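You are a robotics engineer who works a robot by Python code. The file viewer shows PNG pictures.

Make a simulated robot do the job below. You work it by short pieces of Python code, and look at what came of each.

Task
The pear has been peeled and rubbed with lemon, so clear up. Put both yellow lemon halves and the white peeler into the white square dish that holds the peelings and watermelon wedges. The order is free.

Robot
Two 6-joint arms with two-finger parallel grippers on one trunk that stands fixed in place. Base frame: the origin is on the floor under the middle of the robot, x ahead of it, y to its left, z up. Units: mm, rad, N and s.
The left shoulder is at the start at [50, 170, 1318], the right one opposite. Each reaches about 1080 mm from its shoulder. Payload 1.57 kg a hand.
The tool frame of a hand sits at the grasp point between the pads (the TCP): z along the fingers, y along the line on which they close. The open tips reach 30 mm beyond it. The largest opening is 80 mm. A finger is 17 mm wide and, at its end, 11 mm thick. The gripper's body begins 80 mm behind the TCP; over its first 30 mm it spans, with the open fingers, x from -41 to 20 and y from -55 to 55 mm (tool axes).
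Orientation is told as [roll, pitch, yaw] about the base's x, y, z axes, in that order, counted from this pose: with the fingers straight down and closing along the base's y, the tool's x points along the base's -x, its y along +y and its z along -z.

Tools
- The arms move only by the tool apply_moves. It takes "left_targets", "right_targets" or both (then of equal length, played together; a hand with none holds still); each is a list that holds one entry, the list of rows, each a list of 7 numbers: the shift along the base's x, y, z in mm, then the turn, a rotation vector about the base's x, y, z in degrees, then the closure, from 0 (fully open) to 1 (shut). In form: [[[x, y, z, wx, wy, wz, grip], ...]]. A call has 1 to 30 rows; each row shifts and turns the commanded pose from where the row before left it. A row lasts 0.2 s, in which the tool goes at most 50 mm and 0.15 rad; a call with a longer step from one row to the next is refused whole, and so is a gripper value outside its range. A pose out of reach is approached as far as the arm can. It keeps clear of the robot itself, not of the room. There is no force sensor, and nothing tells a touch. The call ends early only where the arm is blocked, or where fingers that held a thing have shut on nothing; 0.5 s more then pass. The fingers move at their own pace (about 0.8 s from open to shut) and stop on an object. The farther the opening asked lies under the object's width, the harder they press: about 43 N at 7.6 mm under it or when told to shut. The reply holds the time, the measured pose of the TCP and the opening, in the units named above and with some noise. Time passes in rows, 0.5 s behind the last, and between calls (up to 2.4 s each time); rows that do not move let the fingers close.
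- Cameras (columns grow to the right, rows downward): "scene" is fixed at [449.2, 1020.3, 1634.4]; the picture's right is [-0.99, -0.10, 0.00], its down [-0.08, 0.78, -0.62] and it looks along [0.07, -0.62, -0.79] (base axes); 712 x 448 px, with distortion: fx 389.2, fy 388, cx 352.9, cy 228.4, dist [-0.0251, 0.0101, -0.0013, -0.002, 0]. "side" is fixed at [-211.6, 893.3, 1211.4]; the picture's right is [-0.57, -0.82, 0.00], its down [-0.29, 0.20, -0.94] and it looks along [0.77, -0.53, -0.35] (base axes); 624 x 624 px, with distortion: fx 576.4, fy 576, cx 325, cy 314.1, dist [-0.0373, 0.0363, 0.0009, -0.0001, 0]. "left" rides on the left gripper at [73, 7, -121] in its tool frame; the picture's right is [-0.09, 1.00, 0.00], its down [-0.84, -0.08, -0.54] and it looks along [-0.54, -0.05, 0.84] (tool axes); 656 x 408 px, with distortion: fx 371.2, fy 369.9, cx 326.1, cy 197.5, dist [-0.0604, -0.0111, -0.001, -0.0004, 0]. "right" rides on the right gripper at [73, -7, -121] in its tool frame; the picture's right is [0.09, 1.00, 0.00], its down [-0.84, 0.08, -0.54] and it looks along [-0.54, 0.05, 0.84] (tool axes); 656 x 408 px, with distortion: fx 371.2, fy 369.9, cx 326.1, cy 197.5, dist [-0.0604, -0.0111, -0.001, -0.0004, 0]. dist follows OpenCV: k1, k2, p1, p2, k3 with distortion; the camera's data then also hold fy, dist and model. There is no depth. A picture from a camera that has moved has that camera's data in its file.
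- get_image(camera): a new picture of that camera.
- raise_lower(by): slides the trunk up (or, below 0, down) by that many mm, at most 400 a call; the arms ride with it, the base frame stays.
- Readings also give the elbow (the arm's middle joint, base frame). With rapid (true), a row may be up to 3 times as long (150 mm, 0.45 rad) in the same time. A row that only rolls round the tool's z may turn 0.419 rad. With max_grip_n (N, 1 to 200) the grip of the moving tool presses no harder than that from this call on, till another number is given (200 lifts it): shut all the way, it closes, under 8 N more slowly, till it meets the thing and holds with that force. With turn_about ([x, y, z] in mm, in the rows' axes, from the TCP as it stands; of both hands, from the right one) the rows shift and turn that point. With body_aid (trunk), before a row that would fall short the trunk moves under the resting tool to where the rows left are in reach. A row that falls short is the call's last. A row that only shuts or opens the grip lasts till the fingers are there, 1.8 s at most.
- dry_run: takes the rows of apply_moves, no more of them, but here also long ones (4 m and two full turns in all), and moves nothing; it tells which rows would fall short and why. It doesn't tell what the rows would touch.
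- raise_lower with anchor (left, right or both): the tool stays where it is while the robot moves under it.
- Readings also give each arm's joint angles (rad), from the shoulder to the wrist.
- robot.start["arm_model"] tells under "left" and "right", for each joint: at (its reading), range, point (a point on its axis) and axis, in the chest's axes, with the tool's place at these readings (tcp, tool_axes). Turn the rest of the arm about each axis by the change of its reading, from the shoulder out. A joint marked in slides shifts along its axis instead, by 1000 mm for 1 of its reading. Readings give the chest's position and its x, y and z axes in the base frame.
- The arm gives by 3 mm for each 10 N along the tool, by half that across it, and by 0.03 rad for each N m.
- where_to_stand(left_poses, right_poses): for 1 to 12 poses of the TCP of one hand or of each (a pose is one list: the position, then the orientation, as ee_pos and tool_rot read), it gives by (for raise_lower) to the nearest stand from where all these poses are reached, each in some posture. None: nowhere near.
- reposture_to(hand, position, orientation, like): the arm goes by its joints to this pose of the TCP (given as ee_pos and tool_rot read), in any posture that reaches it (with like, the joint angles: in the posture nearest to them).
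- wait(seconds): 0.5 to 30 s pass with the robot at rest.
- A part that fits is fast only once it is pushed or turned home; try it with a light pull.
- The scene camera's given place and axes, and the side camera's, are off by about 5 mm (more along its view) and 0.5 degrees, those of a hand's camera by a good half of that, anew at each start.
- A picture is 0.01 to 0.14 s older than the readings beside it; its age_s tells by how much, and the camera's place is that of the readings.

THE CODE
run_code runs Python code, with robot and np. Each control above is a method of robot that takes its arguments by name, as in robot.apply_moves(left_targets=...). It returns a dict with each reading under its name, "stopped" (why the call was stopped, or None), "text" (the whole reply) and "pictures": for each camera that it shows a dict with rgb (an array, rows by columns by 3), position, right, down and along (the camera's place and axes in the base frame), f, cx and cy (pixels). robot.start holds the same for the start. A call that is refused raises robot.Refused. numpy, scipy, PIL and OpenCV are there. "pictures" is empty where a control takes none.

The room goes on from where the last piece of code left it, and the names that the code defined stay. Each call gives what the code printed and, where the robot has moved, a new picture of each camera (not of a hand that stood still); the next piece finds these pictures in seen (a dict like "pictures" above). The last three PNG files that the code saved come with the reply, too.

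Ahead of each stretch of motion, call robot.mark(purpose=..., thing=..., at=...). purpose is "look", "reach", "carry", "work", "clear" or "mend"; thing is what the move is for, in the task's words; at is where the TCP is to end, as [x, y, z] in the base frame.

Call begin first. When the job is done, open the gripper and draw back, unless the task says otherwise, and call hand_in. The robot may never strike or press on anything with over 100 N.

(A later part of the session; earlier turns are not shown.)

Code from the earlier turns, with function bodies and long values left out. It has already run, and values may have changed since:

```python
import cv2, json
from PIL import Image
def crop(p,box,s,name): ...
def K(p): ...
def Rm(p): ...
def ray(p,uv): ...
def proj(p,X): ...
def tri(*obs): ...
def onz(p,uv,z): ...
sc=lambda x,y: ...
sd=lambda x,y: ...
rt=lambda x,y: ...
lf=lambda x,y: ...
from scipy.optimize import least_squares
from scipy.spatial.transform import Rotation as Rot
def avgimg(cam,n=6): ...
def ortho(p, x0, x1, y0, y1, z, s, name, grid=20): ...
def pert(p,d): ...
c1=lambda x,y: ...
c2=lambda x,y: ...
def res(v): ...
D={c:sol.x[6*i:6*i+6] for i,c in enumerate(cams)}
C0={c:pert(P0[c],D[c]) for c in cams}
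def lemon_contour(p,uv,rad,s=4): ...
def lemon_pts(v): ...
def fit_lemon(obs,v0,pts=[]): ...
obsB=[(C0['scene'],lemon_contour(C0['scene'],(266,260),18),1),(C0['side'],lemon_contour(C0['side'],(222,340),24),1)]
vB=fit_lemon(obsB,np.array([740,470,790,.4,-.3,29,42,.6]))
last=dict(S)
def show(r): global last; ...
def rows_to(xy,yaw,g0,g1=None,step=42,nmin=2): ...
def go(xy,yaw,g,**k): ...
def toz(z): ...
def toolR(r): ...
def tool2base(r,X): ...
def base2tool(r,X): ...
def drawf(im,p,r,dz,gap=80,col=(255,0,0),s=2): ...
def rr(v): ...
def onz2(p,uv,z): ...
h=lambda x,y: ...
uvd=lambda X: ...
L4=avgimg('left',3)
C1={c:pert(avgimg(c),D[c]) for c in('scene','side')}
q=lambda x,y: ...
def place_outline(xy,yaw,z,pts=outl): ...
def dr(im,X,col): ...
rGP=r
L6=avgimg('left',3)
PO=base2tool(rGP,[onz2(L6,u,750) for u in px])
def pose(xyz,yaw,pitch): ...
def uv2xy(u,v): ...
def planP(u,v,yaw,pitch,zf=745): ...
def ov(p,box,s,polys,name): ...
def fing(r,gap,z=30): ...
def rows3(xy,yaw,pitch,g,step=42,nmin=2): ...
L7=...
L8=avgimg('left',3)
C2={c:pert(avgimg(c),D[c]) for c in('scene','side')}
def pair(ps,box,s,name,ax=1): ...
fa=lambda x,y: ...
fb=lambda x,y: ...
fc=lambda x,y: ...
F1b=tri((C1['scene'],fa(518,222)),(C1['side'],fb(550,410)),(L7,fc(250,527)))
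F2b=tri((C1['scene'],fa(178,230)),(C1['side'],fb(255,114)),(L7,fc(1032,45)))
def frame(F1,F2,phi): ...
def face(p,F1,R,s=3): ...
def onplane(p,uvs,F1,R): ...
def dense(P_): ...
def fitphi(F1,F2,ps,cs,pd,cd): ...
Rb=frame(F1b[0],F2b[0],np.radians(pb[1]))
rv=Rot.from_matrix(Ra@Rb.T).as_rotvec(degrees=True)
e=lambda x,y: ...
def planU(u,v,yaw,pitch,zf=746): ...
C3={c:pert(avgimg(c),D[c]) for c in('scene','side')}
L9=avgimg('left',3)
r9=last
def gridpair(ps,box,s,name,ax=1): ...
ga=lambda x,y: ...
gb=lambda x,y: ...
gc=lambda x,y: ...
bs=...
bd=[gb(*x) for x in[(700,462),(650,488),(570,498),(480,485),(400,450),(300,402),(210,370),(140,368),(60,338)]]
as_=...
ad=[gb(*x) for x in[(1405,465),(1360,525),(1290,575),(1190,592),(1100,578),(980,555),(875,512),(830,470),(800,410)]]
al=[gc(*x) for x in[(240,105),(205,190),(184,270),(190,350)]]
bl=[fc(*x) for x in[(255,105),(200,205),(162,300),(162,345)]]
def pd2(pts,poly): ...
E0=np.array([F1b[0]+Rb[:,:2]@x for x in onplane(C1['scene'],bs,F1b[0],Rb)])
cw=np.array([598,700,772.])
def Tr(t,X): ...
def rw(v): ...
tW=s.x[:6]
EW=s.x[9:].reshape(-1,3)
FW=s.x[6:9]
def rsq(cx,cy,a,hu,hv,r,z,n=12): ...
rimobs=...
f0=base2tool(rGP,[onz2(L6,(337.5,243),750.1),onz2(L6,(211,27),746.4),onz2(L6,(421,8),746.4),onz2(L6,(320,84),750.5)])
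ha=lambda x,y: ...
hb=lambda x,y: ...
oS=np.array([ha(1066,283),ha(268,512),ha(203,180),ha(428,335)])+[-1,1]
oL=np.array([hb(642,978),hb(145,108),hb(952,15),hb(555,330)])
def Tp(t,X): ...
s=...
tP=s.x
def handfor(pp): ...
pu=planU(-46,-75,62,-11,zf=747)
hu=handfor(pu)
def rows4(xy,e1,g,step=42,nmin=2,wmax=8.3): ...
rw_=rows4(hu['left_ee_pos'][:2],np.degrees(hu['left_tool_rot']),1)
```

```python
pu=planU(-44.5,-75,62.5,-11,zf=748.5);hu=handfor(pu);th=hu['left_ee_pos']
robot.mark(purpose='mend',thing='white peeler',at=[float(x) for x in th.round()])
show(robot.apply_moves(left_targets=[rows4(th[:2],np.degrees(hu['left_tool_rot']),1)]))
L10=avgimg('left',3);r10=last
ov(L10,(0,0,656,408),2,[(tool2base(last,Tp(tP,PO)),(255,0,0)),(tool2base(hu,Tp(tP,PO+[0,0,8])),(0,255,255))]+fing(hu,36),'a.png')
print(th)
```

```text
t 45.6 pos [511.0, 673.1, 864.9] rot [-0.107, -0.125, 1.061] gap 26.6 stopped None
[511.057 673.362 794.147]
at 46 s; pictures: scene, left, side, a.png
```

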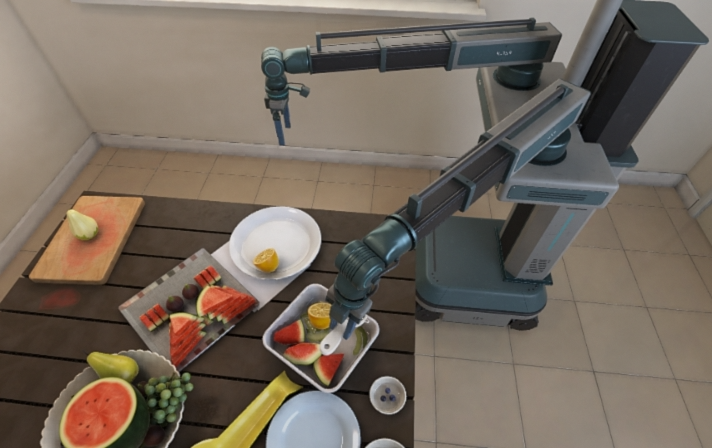

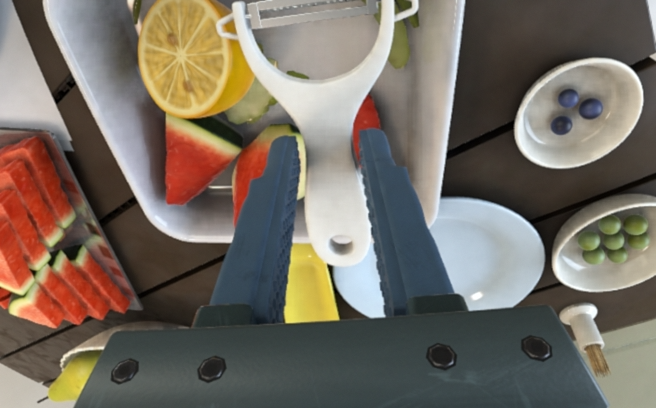

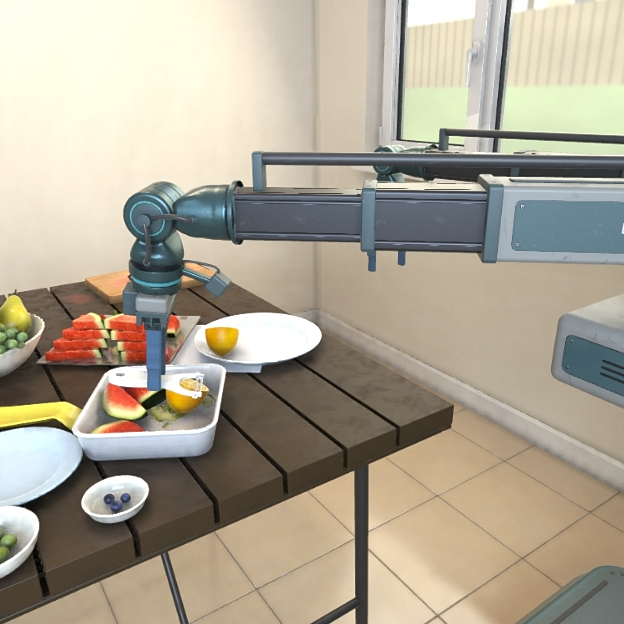

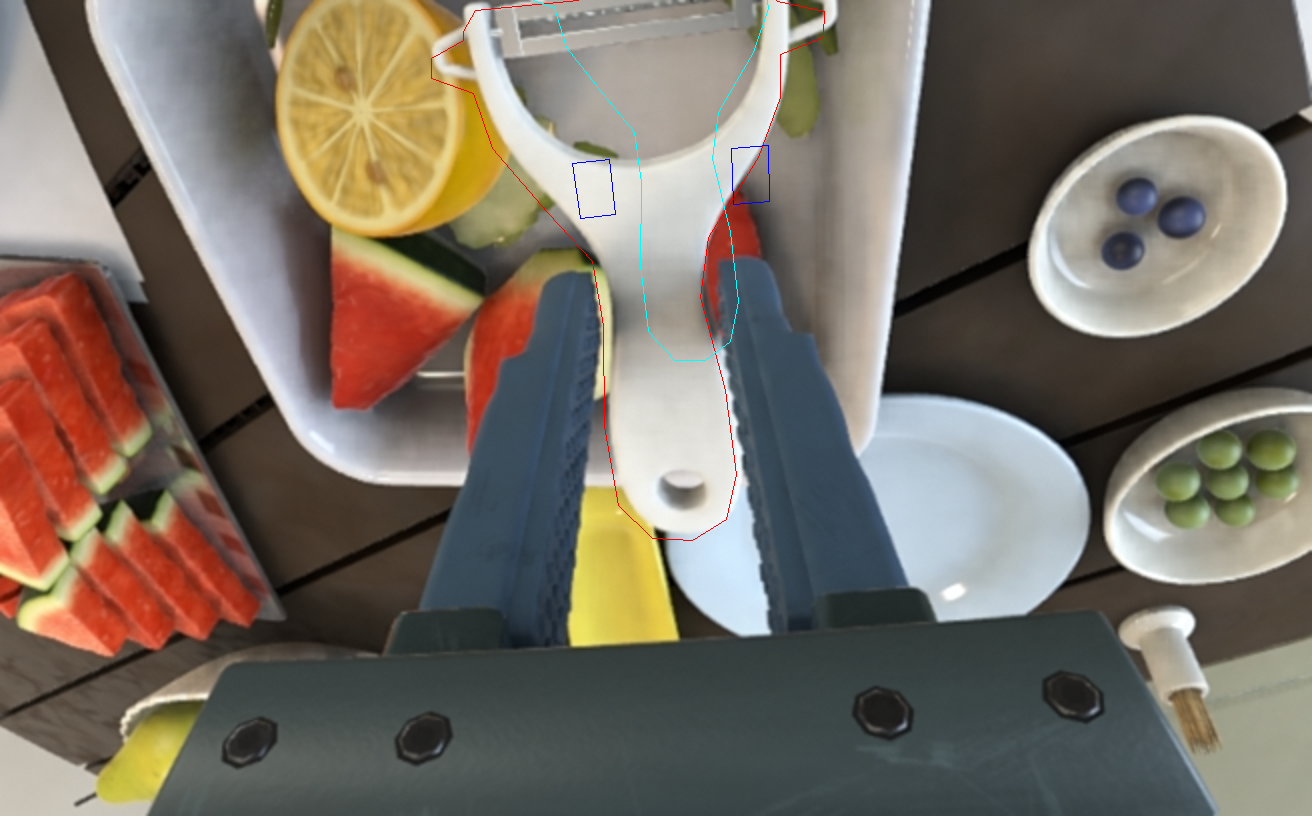

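```python
crop(L10,(330,60,430,150),8,'a.png')
X,er=tri((L10,(369,94)),(C0['scene'],sc(668,817)),(C0['side'],sd(345,567)));print(X,er,uvd(X))
X,er=tri((L10,(369,94)),(C0['scene'],sc(668,817)));print(X,er,uvd(X))
rr_=dict(last);rr_['left_ee_pos']=np.r_[last['left_ee_pos'][:2],794.5];print(base2tool(rr_,X),[base2tool(rr_,onz(L10,(369,94),z)) for z in(755,760,766)])
```

```text
[505.2 694.  763. ] [6.7, 1.4, 5.7] [-63.2  -0.1]
[504.9 691.8 752.9] [1.9, 1.9] [-62.3  -2.2]
[-8.055 18.953 41.15 ] [array([-6.722, 20.549, 38.682]), array([-5.032, 20.06 , 33.453]), array([-3.062, 19.573, 27.174])]
at 46 s; pictures: a.png
```

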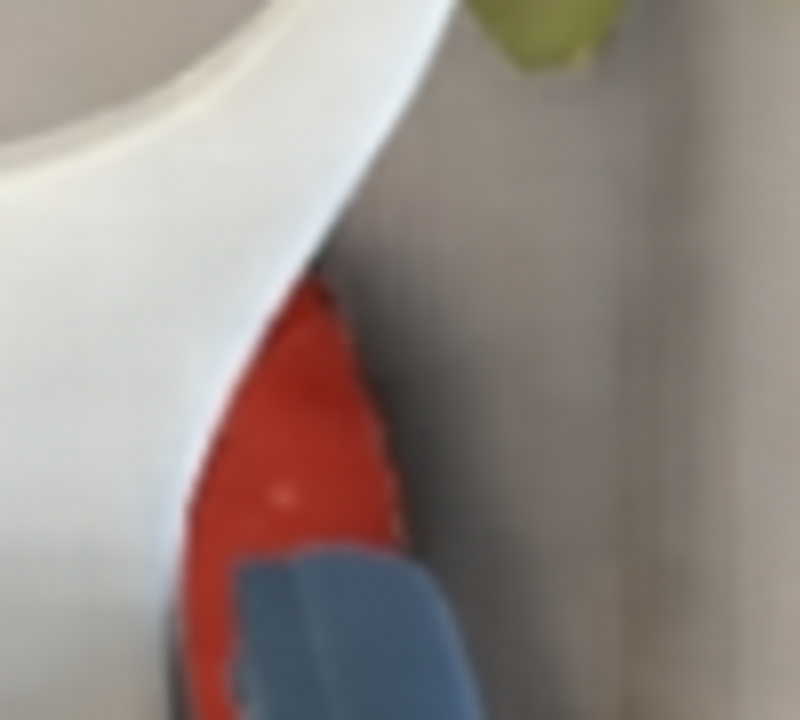

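```python
toz(794)
Lx=avgimg('left',1);Image.fromarray(Lx['rgb']).save('a.png')
robot.mark(purpose='clear',thing='white peeler',at=[511,673,846])
show(robot.apply_moves(left_targets=[[[0,0,0,0,0,0,0.5]]]))
toz(846)
C4={c:pert(avgimg(c),D[c]) for c in('scene','side')};L11=avgimg('left',3);r11=last
```

```text
t 47.0 pos [510.7, 671.6, 794.0] rot [-0.107, -0.125, 1.061] gap 26.6 stopped None
t 47.7 pos [510.7, 671.3, 794.0] rot [-0.107, -0.123, 1.061] gap 40.5 stopped None
t 48.9 pos [509.8, 671.6, 846.3] rot [-0.107, -0.123, 1.061] gap 40.5 stopped None
at 49 s; pictures: scene, right, left, side, a.png
```

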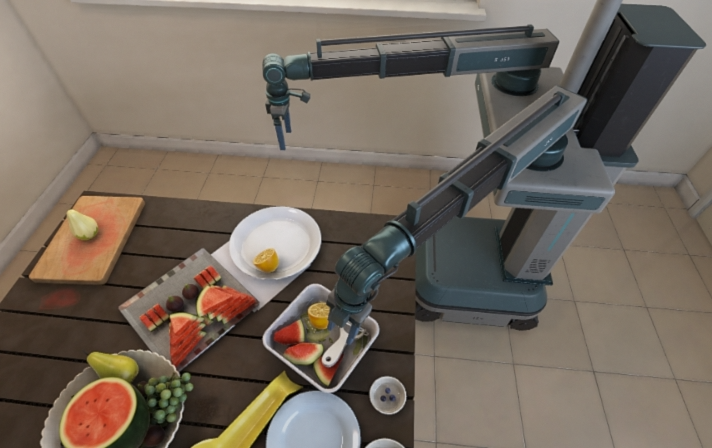

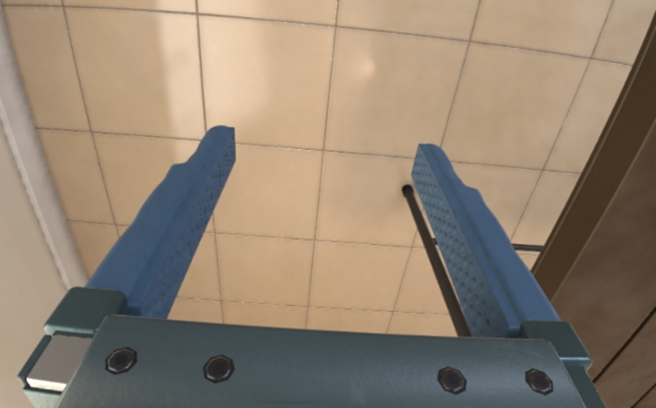

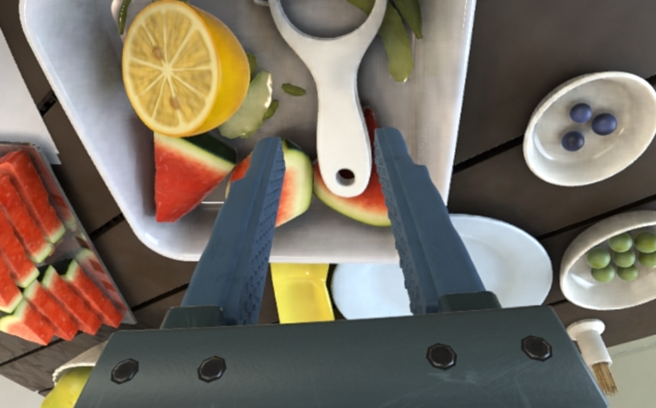

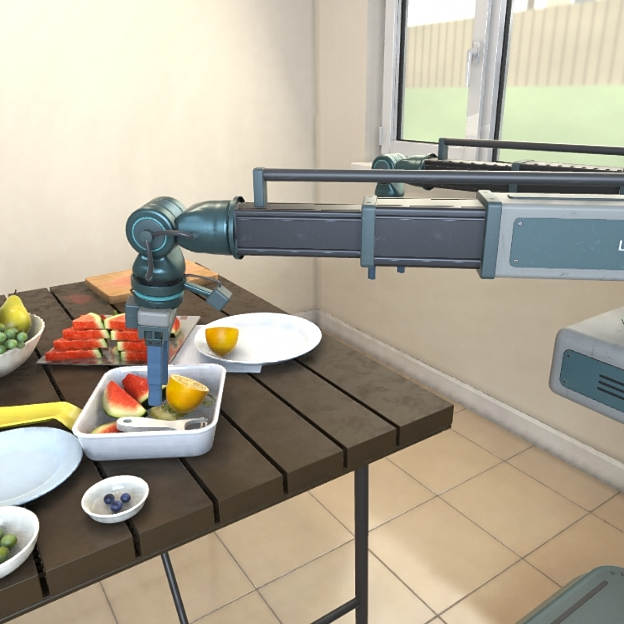

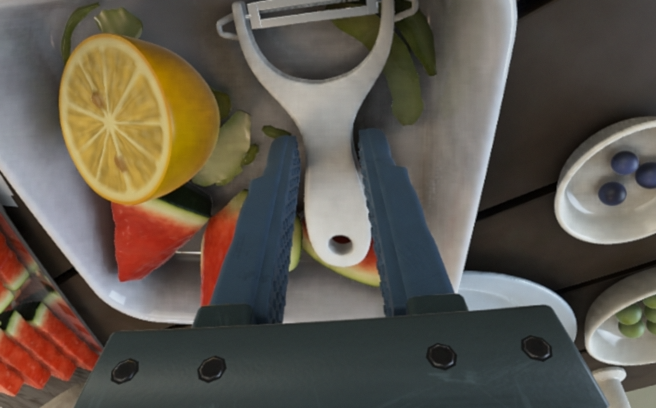

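```python
robot.mark(purpose='mend',thing='watermelon wedge',at=[623,704,821])
show(robot.apply_moves(left_targets=[rows4([622.7,703.7],[0,0,20],.5,step=30)]))
C5={c:pert(avgimg(c),D[c]) for c in('scene','side')};L12=avgimg('left',3);r12=last
hp=dict(last);hp['left_ee_pos']=np.r_[last['left_ee_pos'][:2],821]
WB=np.r_[EW,[FW]]
ov(L12,(180,0,480,220),4,[(Tr(tW,WB),(0,255,255)),(WB,(255,255,0))]+fing(hp,40.5),'a.png')
ov(C5['side'],(90,345,180,430),10,[(Tr(tW,WB),(0,255,255)),(WB,(255,255,0))]+fing(hp,40.5)+fing(last,40.5),'b.png')
```

```text
t 50.9 pos [622.1, 703.5, 842.0] rot [-0.002, -0.002, 0.345] gap 40.5 stopped None
at 51 s; pictures: scene, left, side, a.png, b.png
```

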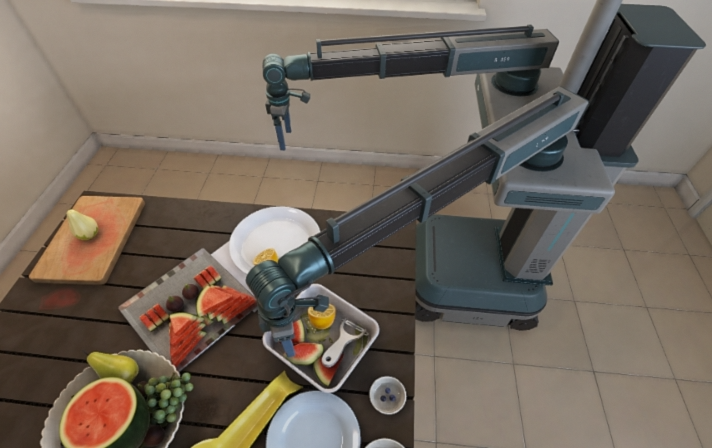

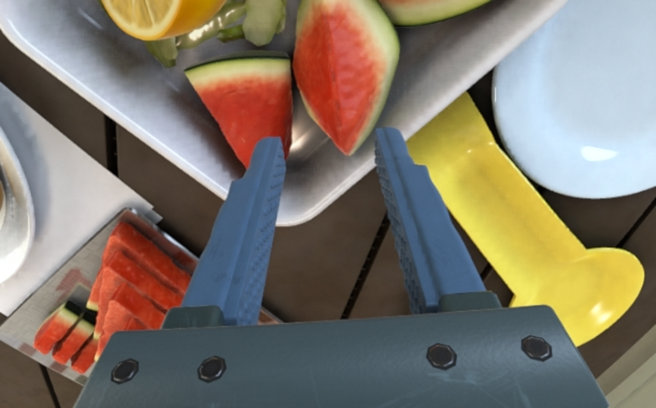

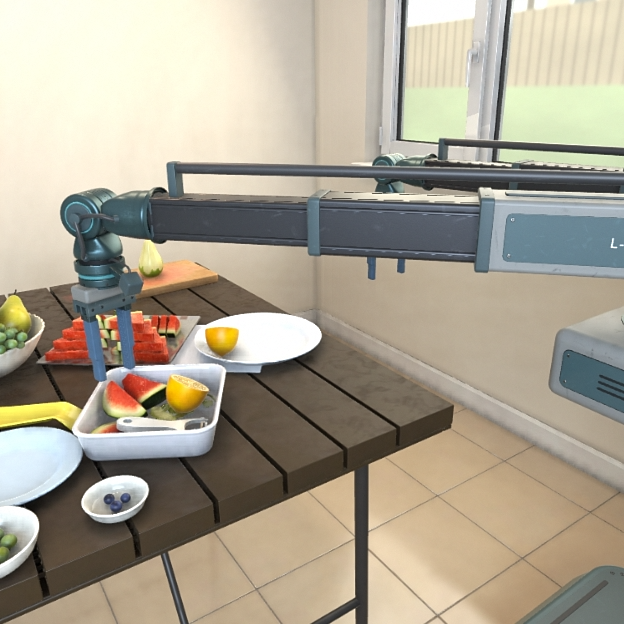

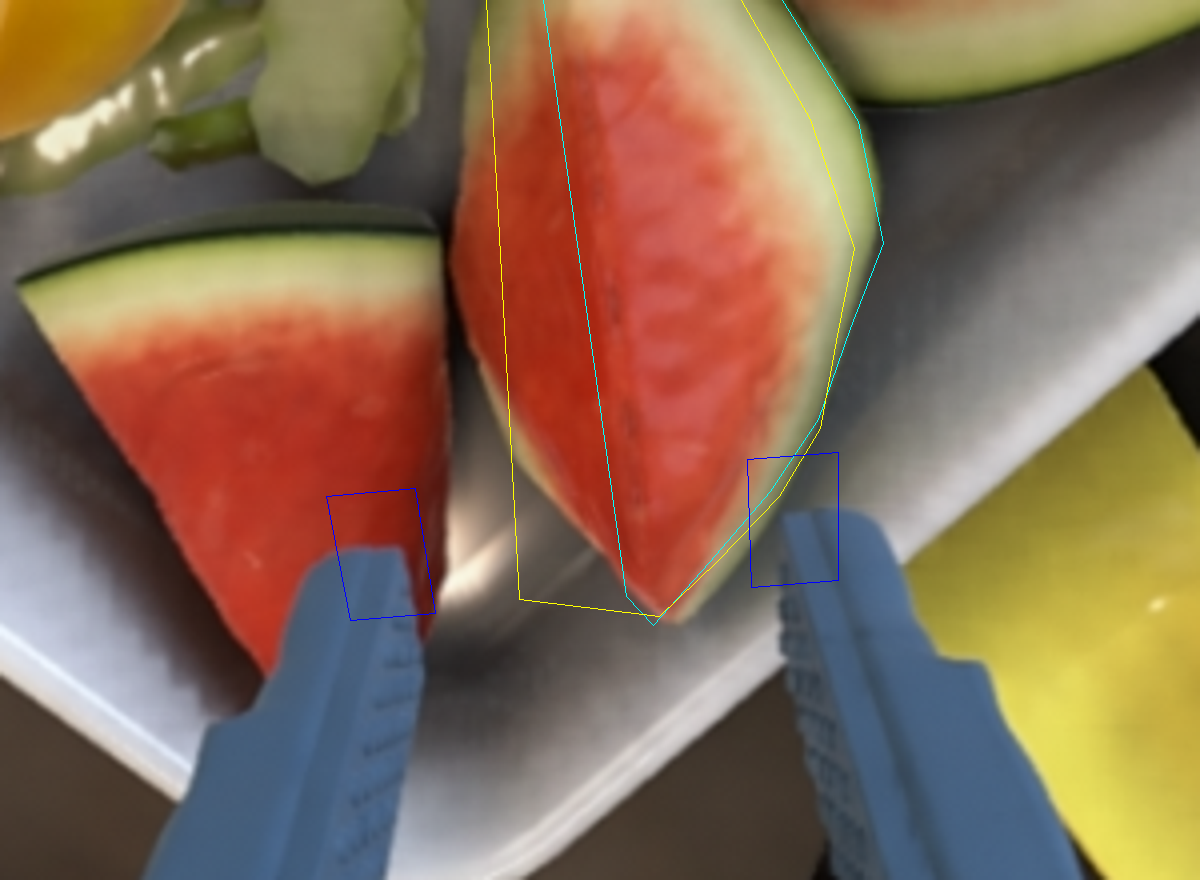

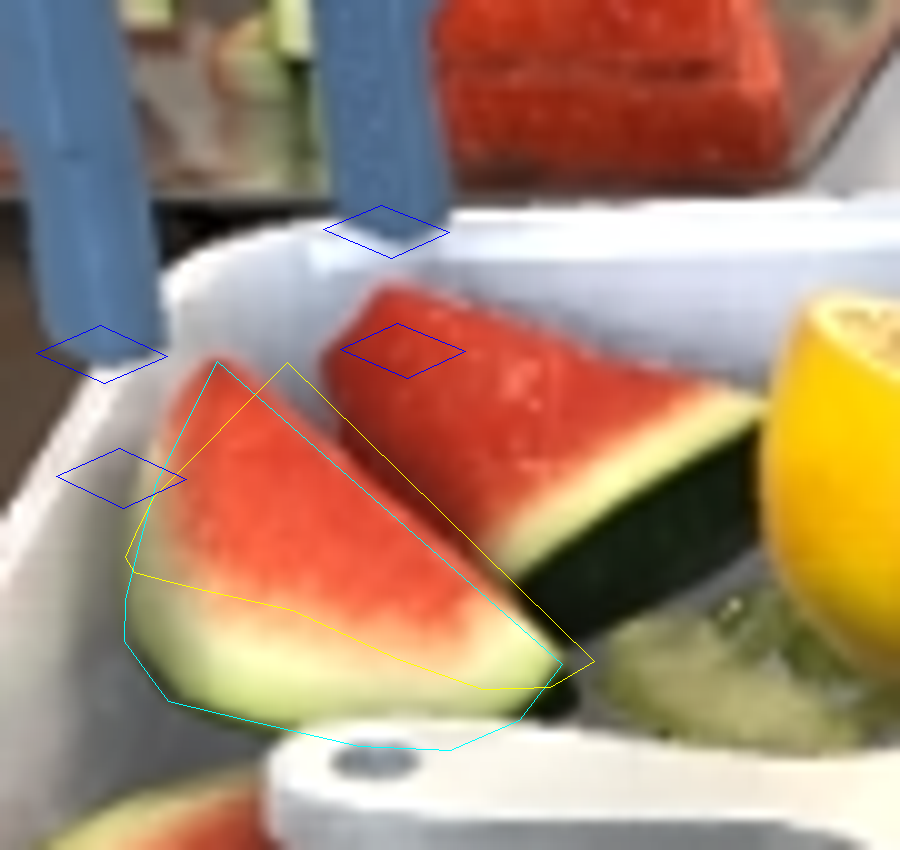

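```python
ap,er=tri((L12,q(660,600)),(C5['side'],(90+222.5/10-.5,345+357.5/10-.5+.8)));print(ap,er,base2tool(hp,ap))
pdv=np.array([np.cos(np.radians(-68)),np.sin(np.radians(-68))])
robot.mark(purpose='mend',thing='watermelon wedge',at=[632,679,821])
toz(821)
show(robot.apply_moves(left_targets=[[[float(pdv[0]*d),float(pdv[1]*d),0,0,0,0,.5] for d in(3,4,4,4,4,4,3)]]))
C6={c:pert(avgimg(c),D[c]) for c in('scene','side')};L13=avgimg('left',3)
ov(L13,(200,0,500,220),4,[(Tr(tW,WB),(0,255,255)),(WB,(255,255,0))],'a.png')
gridpair([C1['side'],C6['side']],(100,368,164,424),12,'b.png',1)
```

```text
[622.2 710.8 801.8] [2.1, 2.1] [-2.525  6.874 19.191]
t 51.8 pos [623.1, 703.2, 821.5] rot [-0.003, -0.001, 0.347] gap 40.5 stopped None
t 53.6 pos [633.5, 679.9, 822.0] rot [0.0, -0.001, 0.347] gap 40.5 stopped None
at 54 s; pictures: scene, right, left, side, a.png, b.png
```

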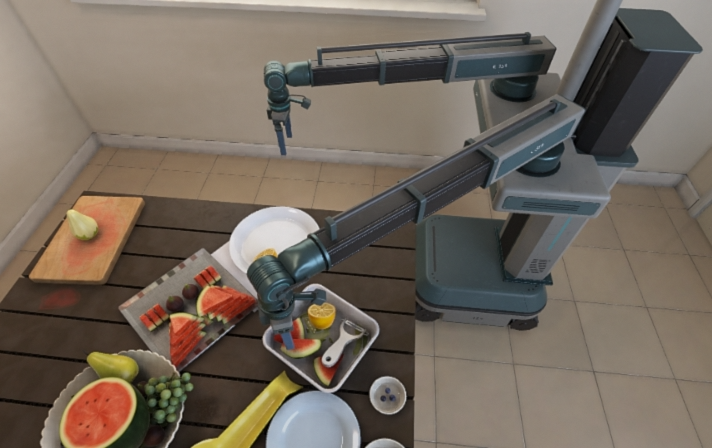

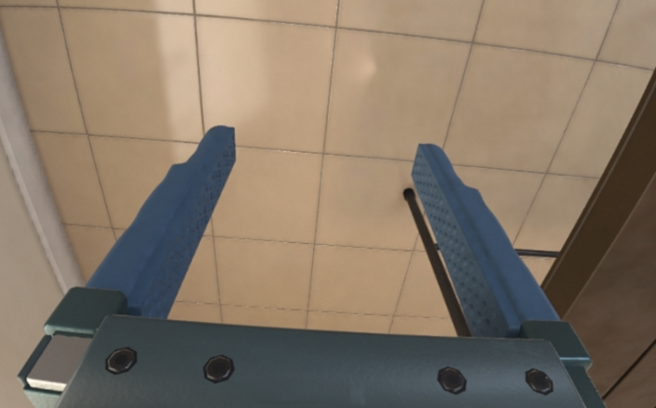

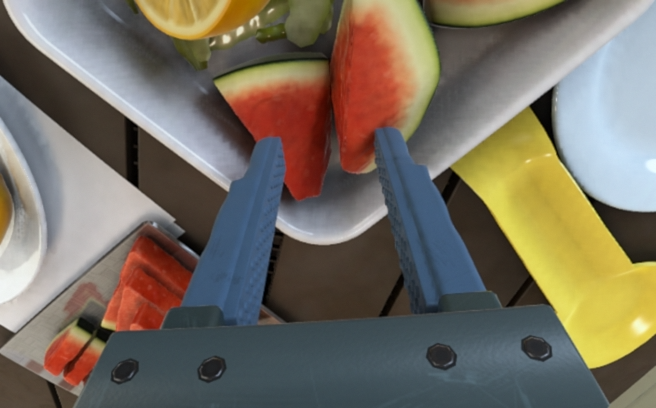

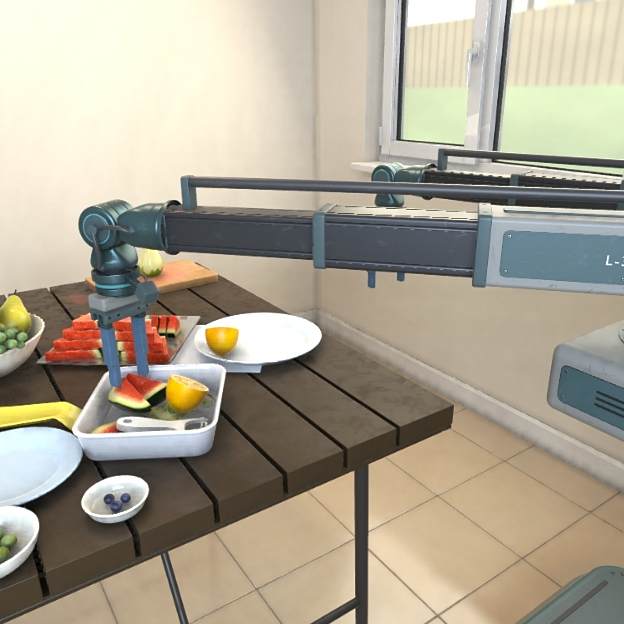

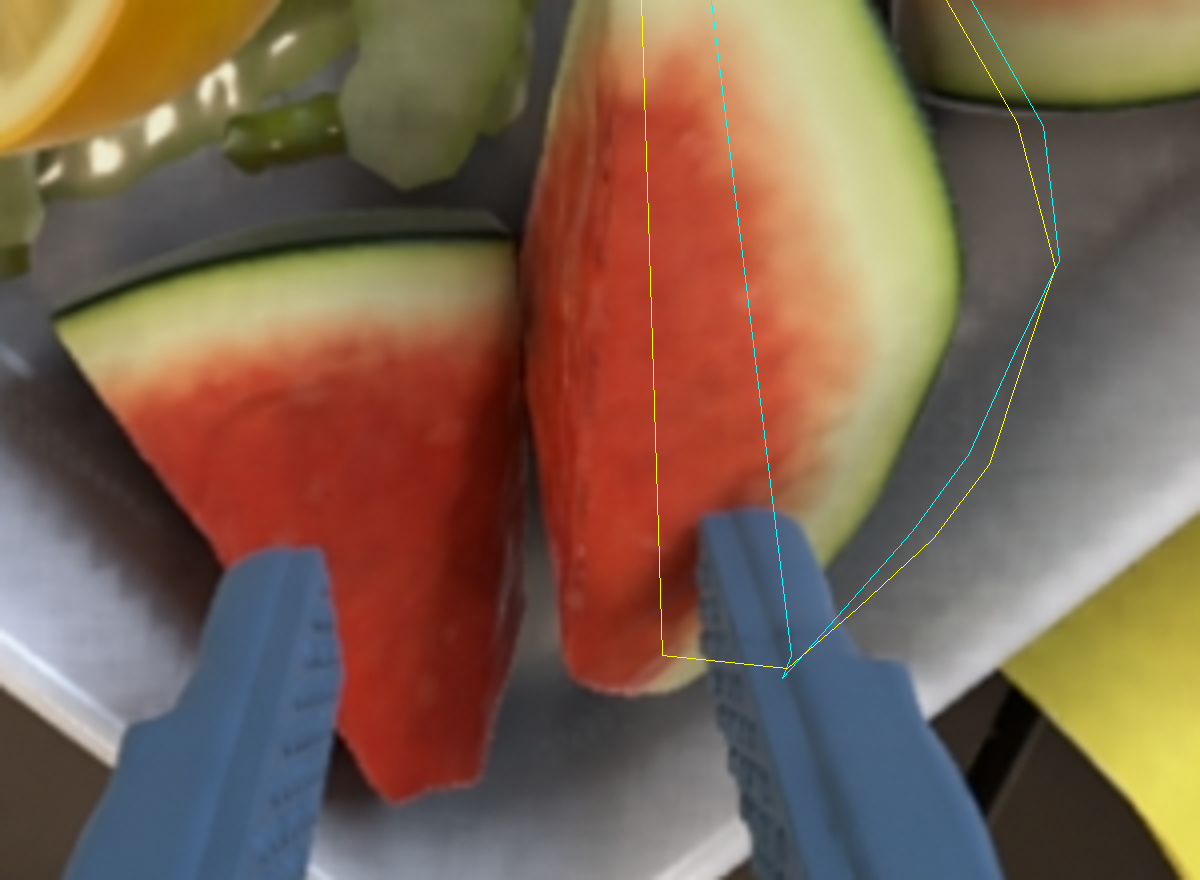

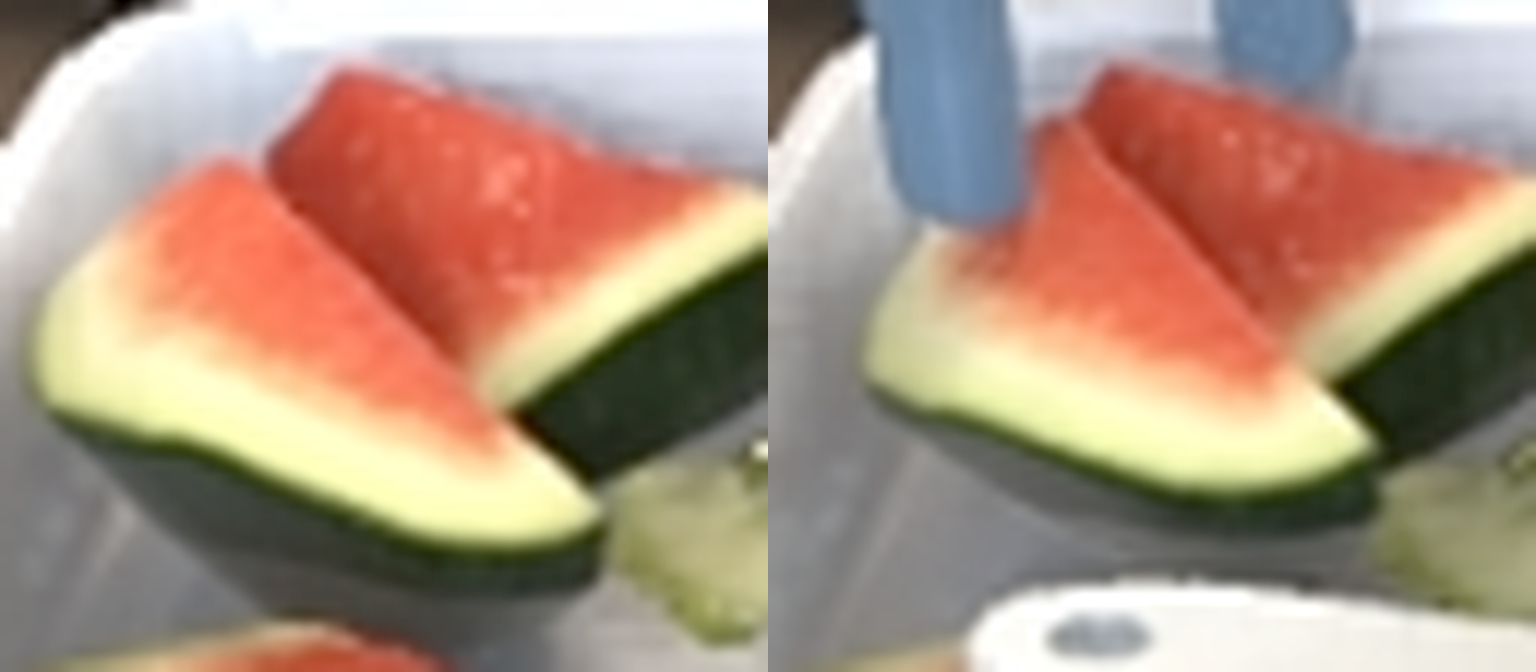

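```python
robot.mark(purpose='clear',thing='watermelon wedge',at=[633,680,868])
toz(868)
C7={c:pert(avgimg(c),D[c]) for c in('scene','side')};L14=avgimg('left',3)
gridpair([C1['side'],C7['side']],(100,378,154,424),14,'b.png',1)
gridpair([C1['scene'],C7['scene']],(278,335,330,370),16,'a.png',0)
```

```text
t 54.9 pos [632.8, 679.9, 868.2] rot [-0.003, -0.001, 0.347] gap 40.5 stopped None
at 55 s; pictures: scene, right, left, side, b.png, a.png
```

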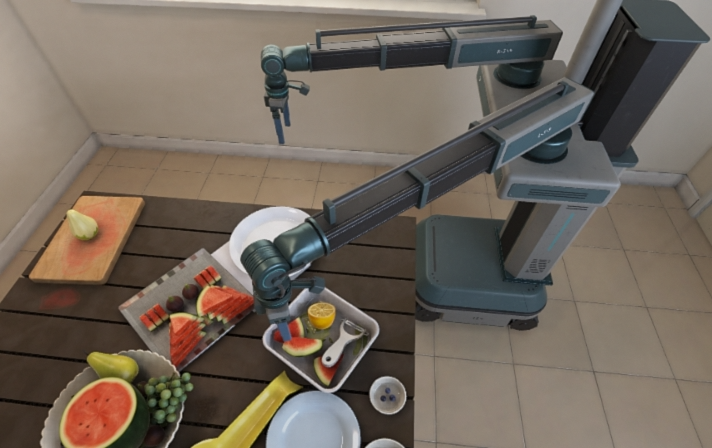

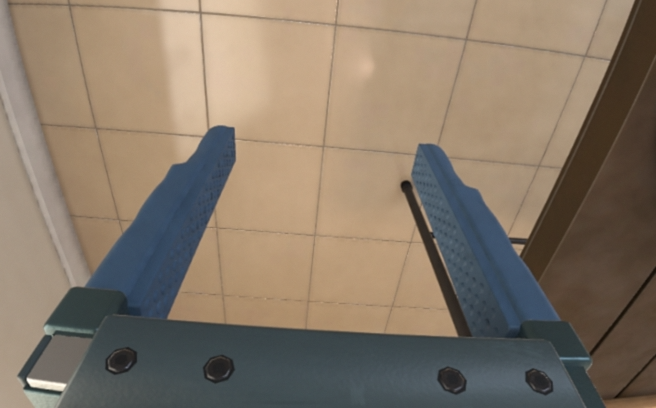

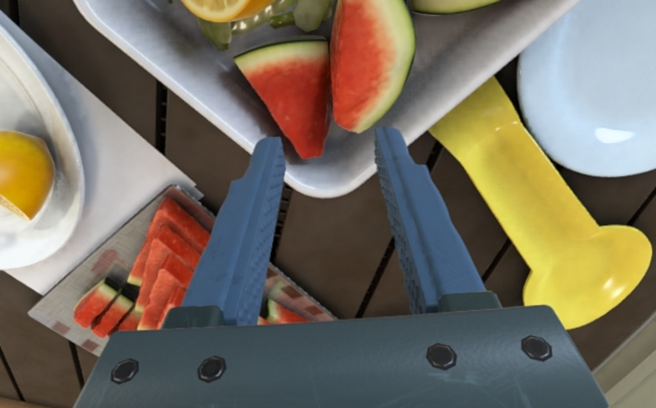

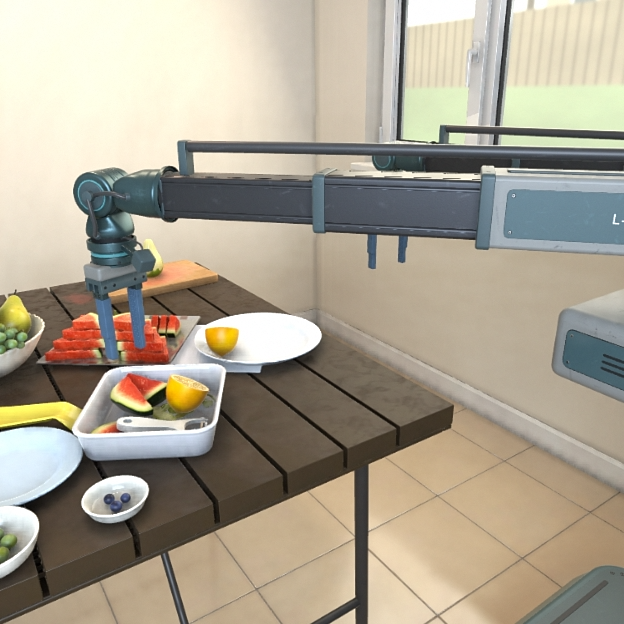

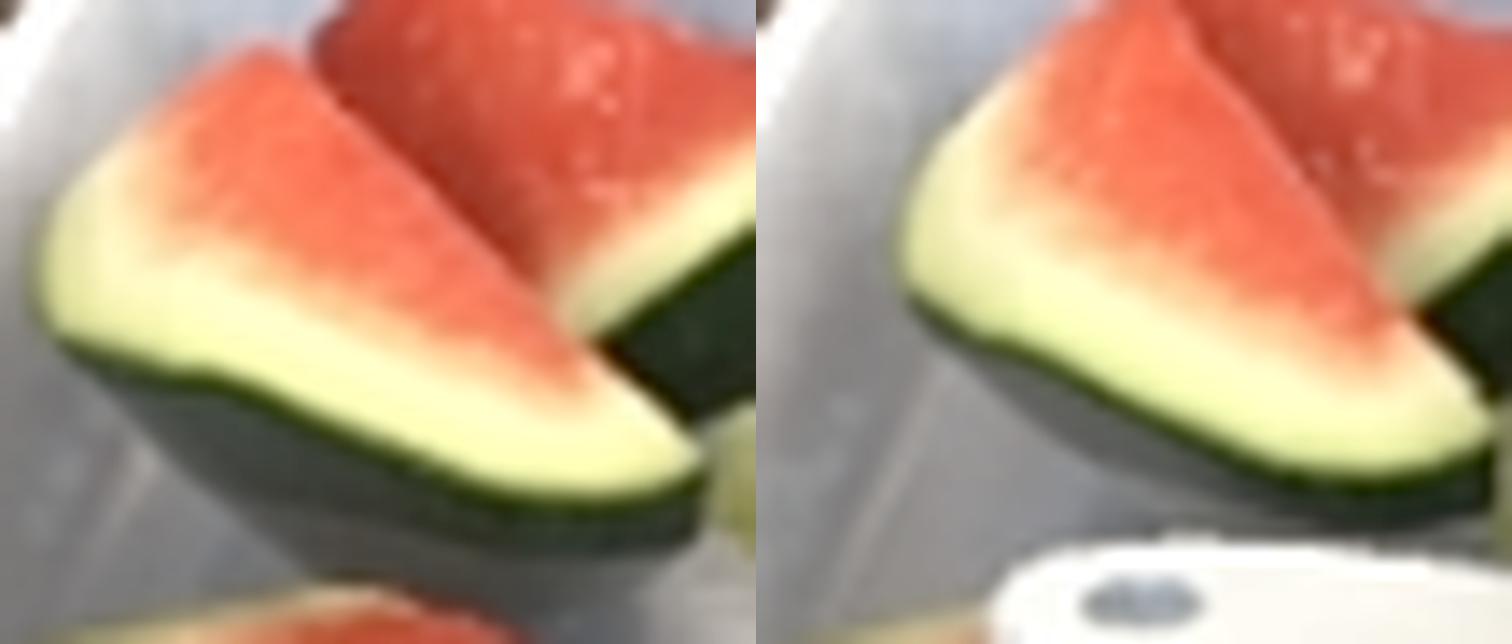

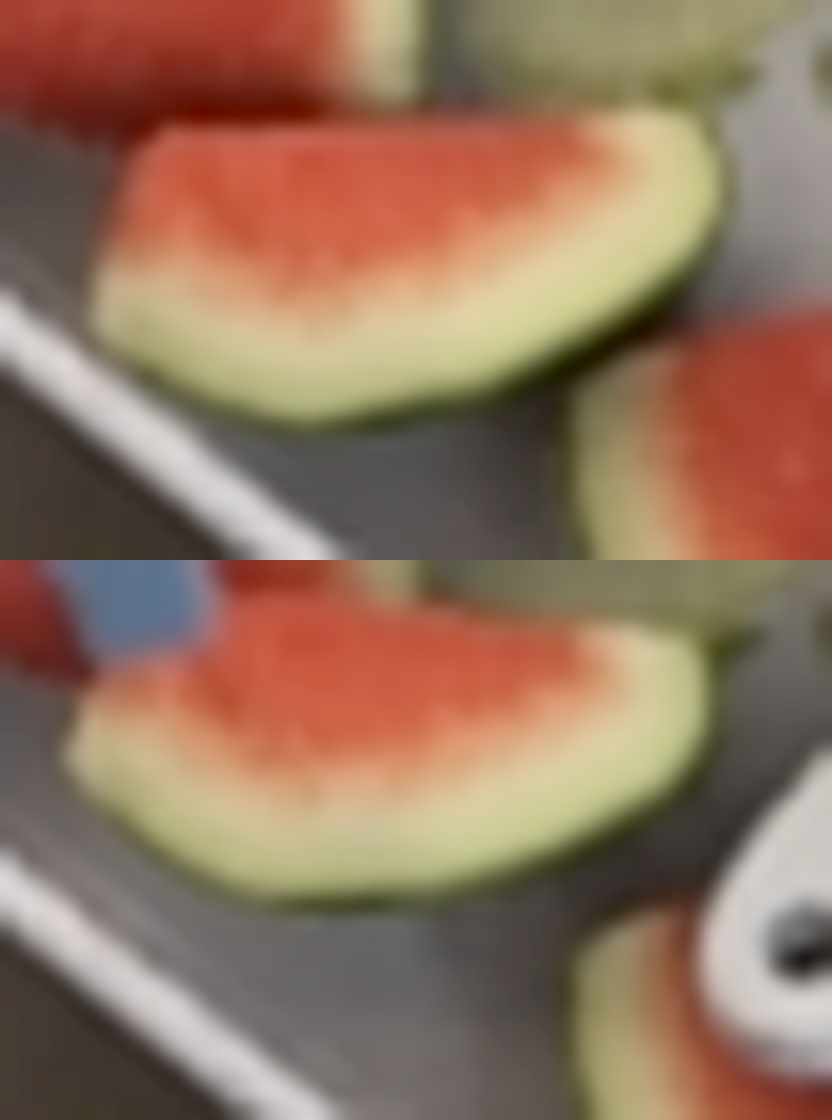

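```python
gB=vB[:2]-4*np.array([np.cos(np.radians(-32)),np.sin(np.radians(-32))])
robot.mark(purpose='reach',thing='second yellow lemon half',at=[float(gB[0]),float(gB[1]),799])
show(robot.apply_moves(left_targets=[rows4(gB,[0,0,-32],0)]))
C8={c:pert(avgimg(c),D[c]) for c in('scene','side')};L15=avgimg('left',3)
vB2=fit_lemon(obsB+[(L15,lemon_contour(L15,(332,94),75),1)],vB)
print('in tool',base2tool(last,vB2[:3]))
im=cv2.resize(L15['rgb'],None,fx=2,fy=2,interpolation=cv2.INTER_CUBIC)
drawf(im,L15,last,-51,col=(0,200,0));drawf(im,L15,last,-69,col=(0,0,255));Image.fromarray(im).save('a.png')
ortho(C8['scene'],400,720,500,820,758,3,'b.png');
```

```text
t 57.2 pos [741.0, 467.1, 866.5] rot [0.005, 0.004, -0.555] gap 80.0 stopped None
code5:47: RuntimeWarning: divide by zero encountered in power
  r=R*(1-np.clip(t,0,1)**2)**e
code5:48: RuntimeWarning: invalid value encountered in multiply
  return (c+(r[:,None,None]*(np.cos(th)[:,None]*a+np.sin(th)[:,None]*b))-(t*H)[:,None,None]*n).reshape(-1,3)
code2:8: RuntimeWarning: invalid value encountered in matmul
  X=np.atleast_2d(np.array(X,float)); Xc=(X-np.array(p['position']))@Rm(p).T
[742.32 468.19 789.09   0.55  -0.34  32.    48.55   0.41] tilt 32.9 dir -31.3 rms 0.56
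in tool [-0.859  1.241 77.417]
at 57 s; pictures: scene, left, side, a.png, b.png
```

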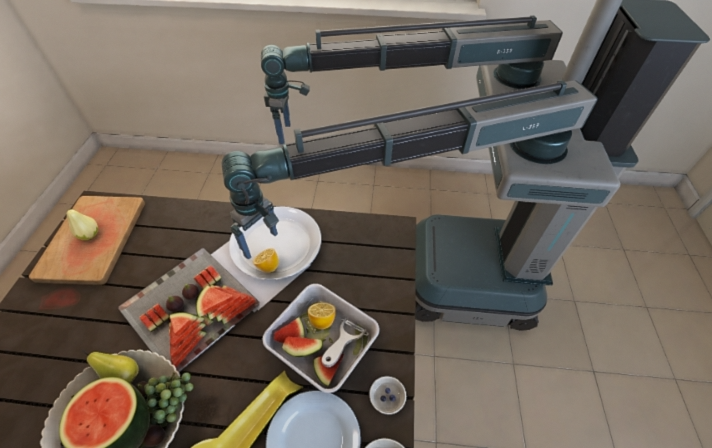

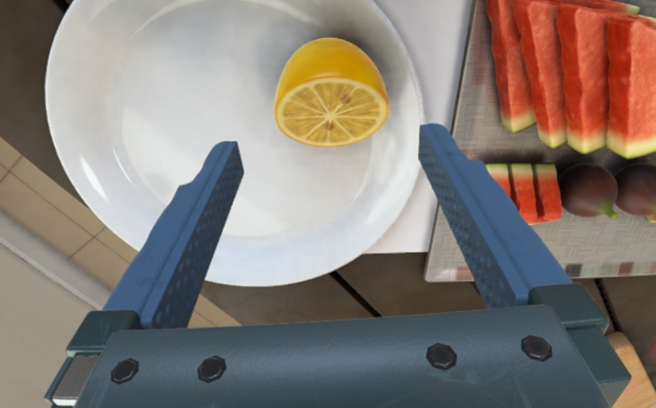

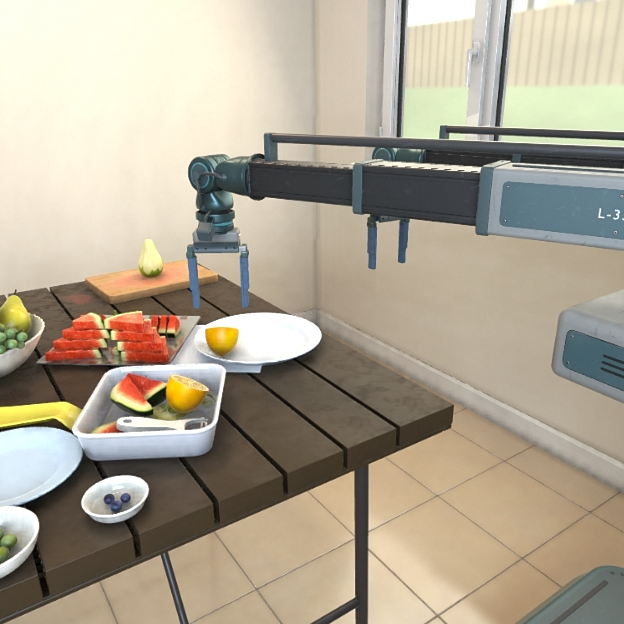

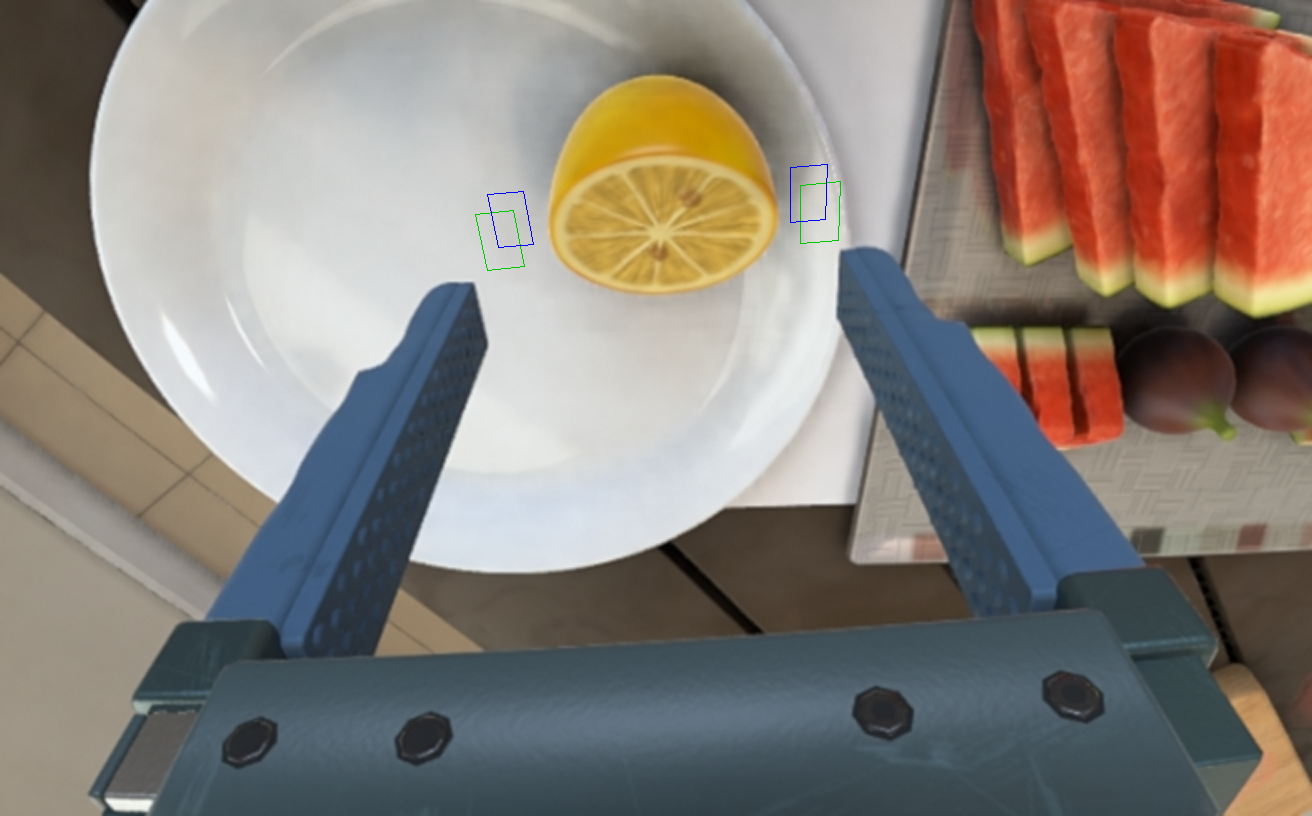

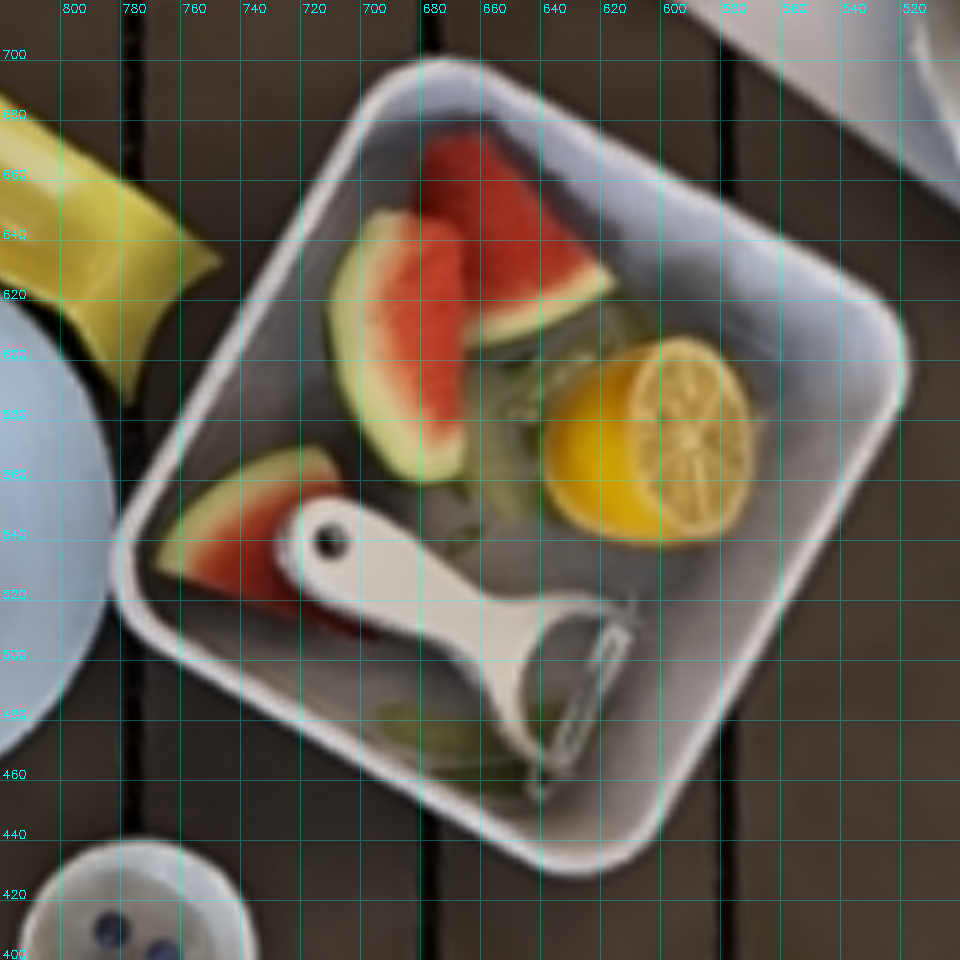

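```python
toz(799)
r=robot.apply_moves(left_targets=[[[0,0,0,0,0,0,1]]],max_grip_n=15);show(r);rGB=r
print(uv2xy(-40,-47))
```

```text
t 58.5 pos [741.4, 467.2, 799.0] rot [0.004, 0.003, -0.554] gap 80.0 stopped None
t 60.8 pos [741.5, 467.2, 799.0] rot [0.0, 0.003, -0.552] gap 61.9 stopped None
[502.729 641.785]
at 61 s; pictures: scene, right, left, side
```

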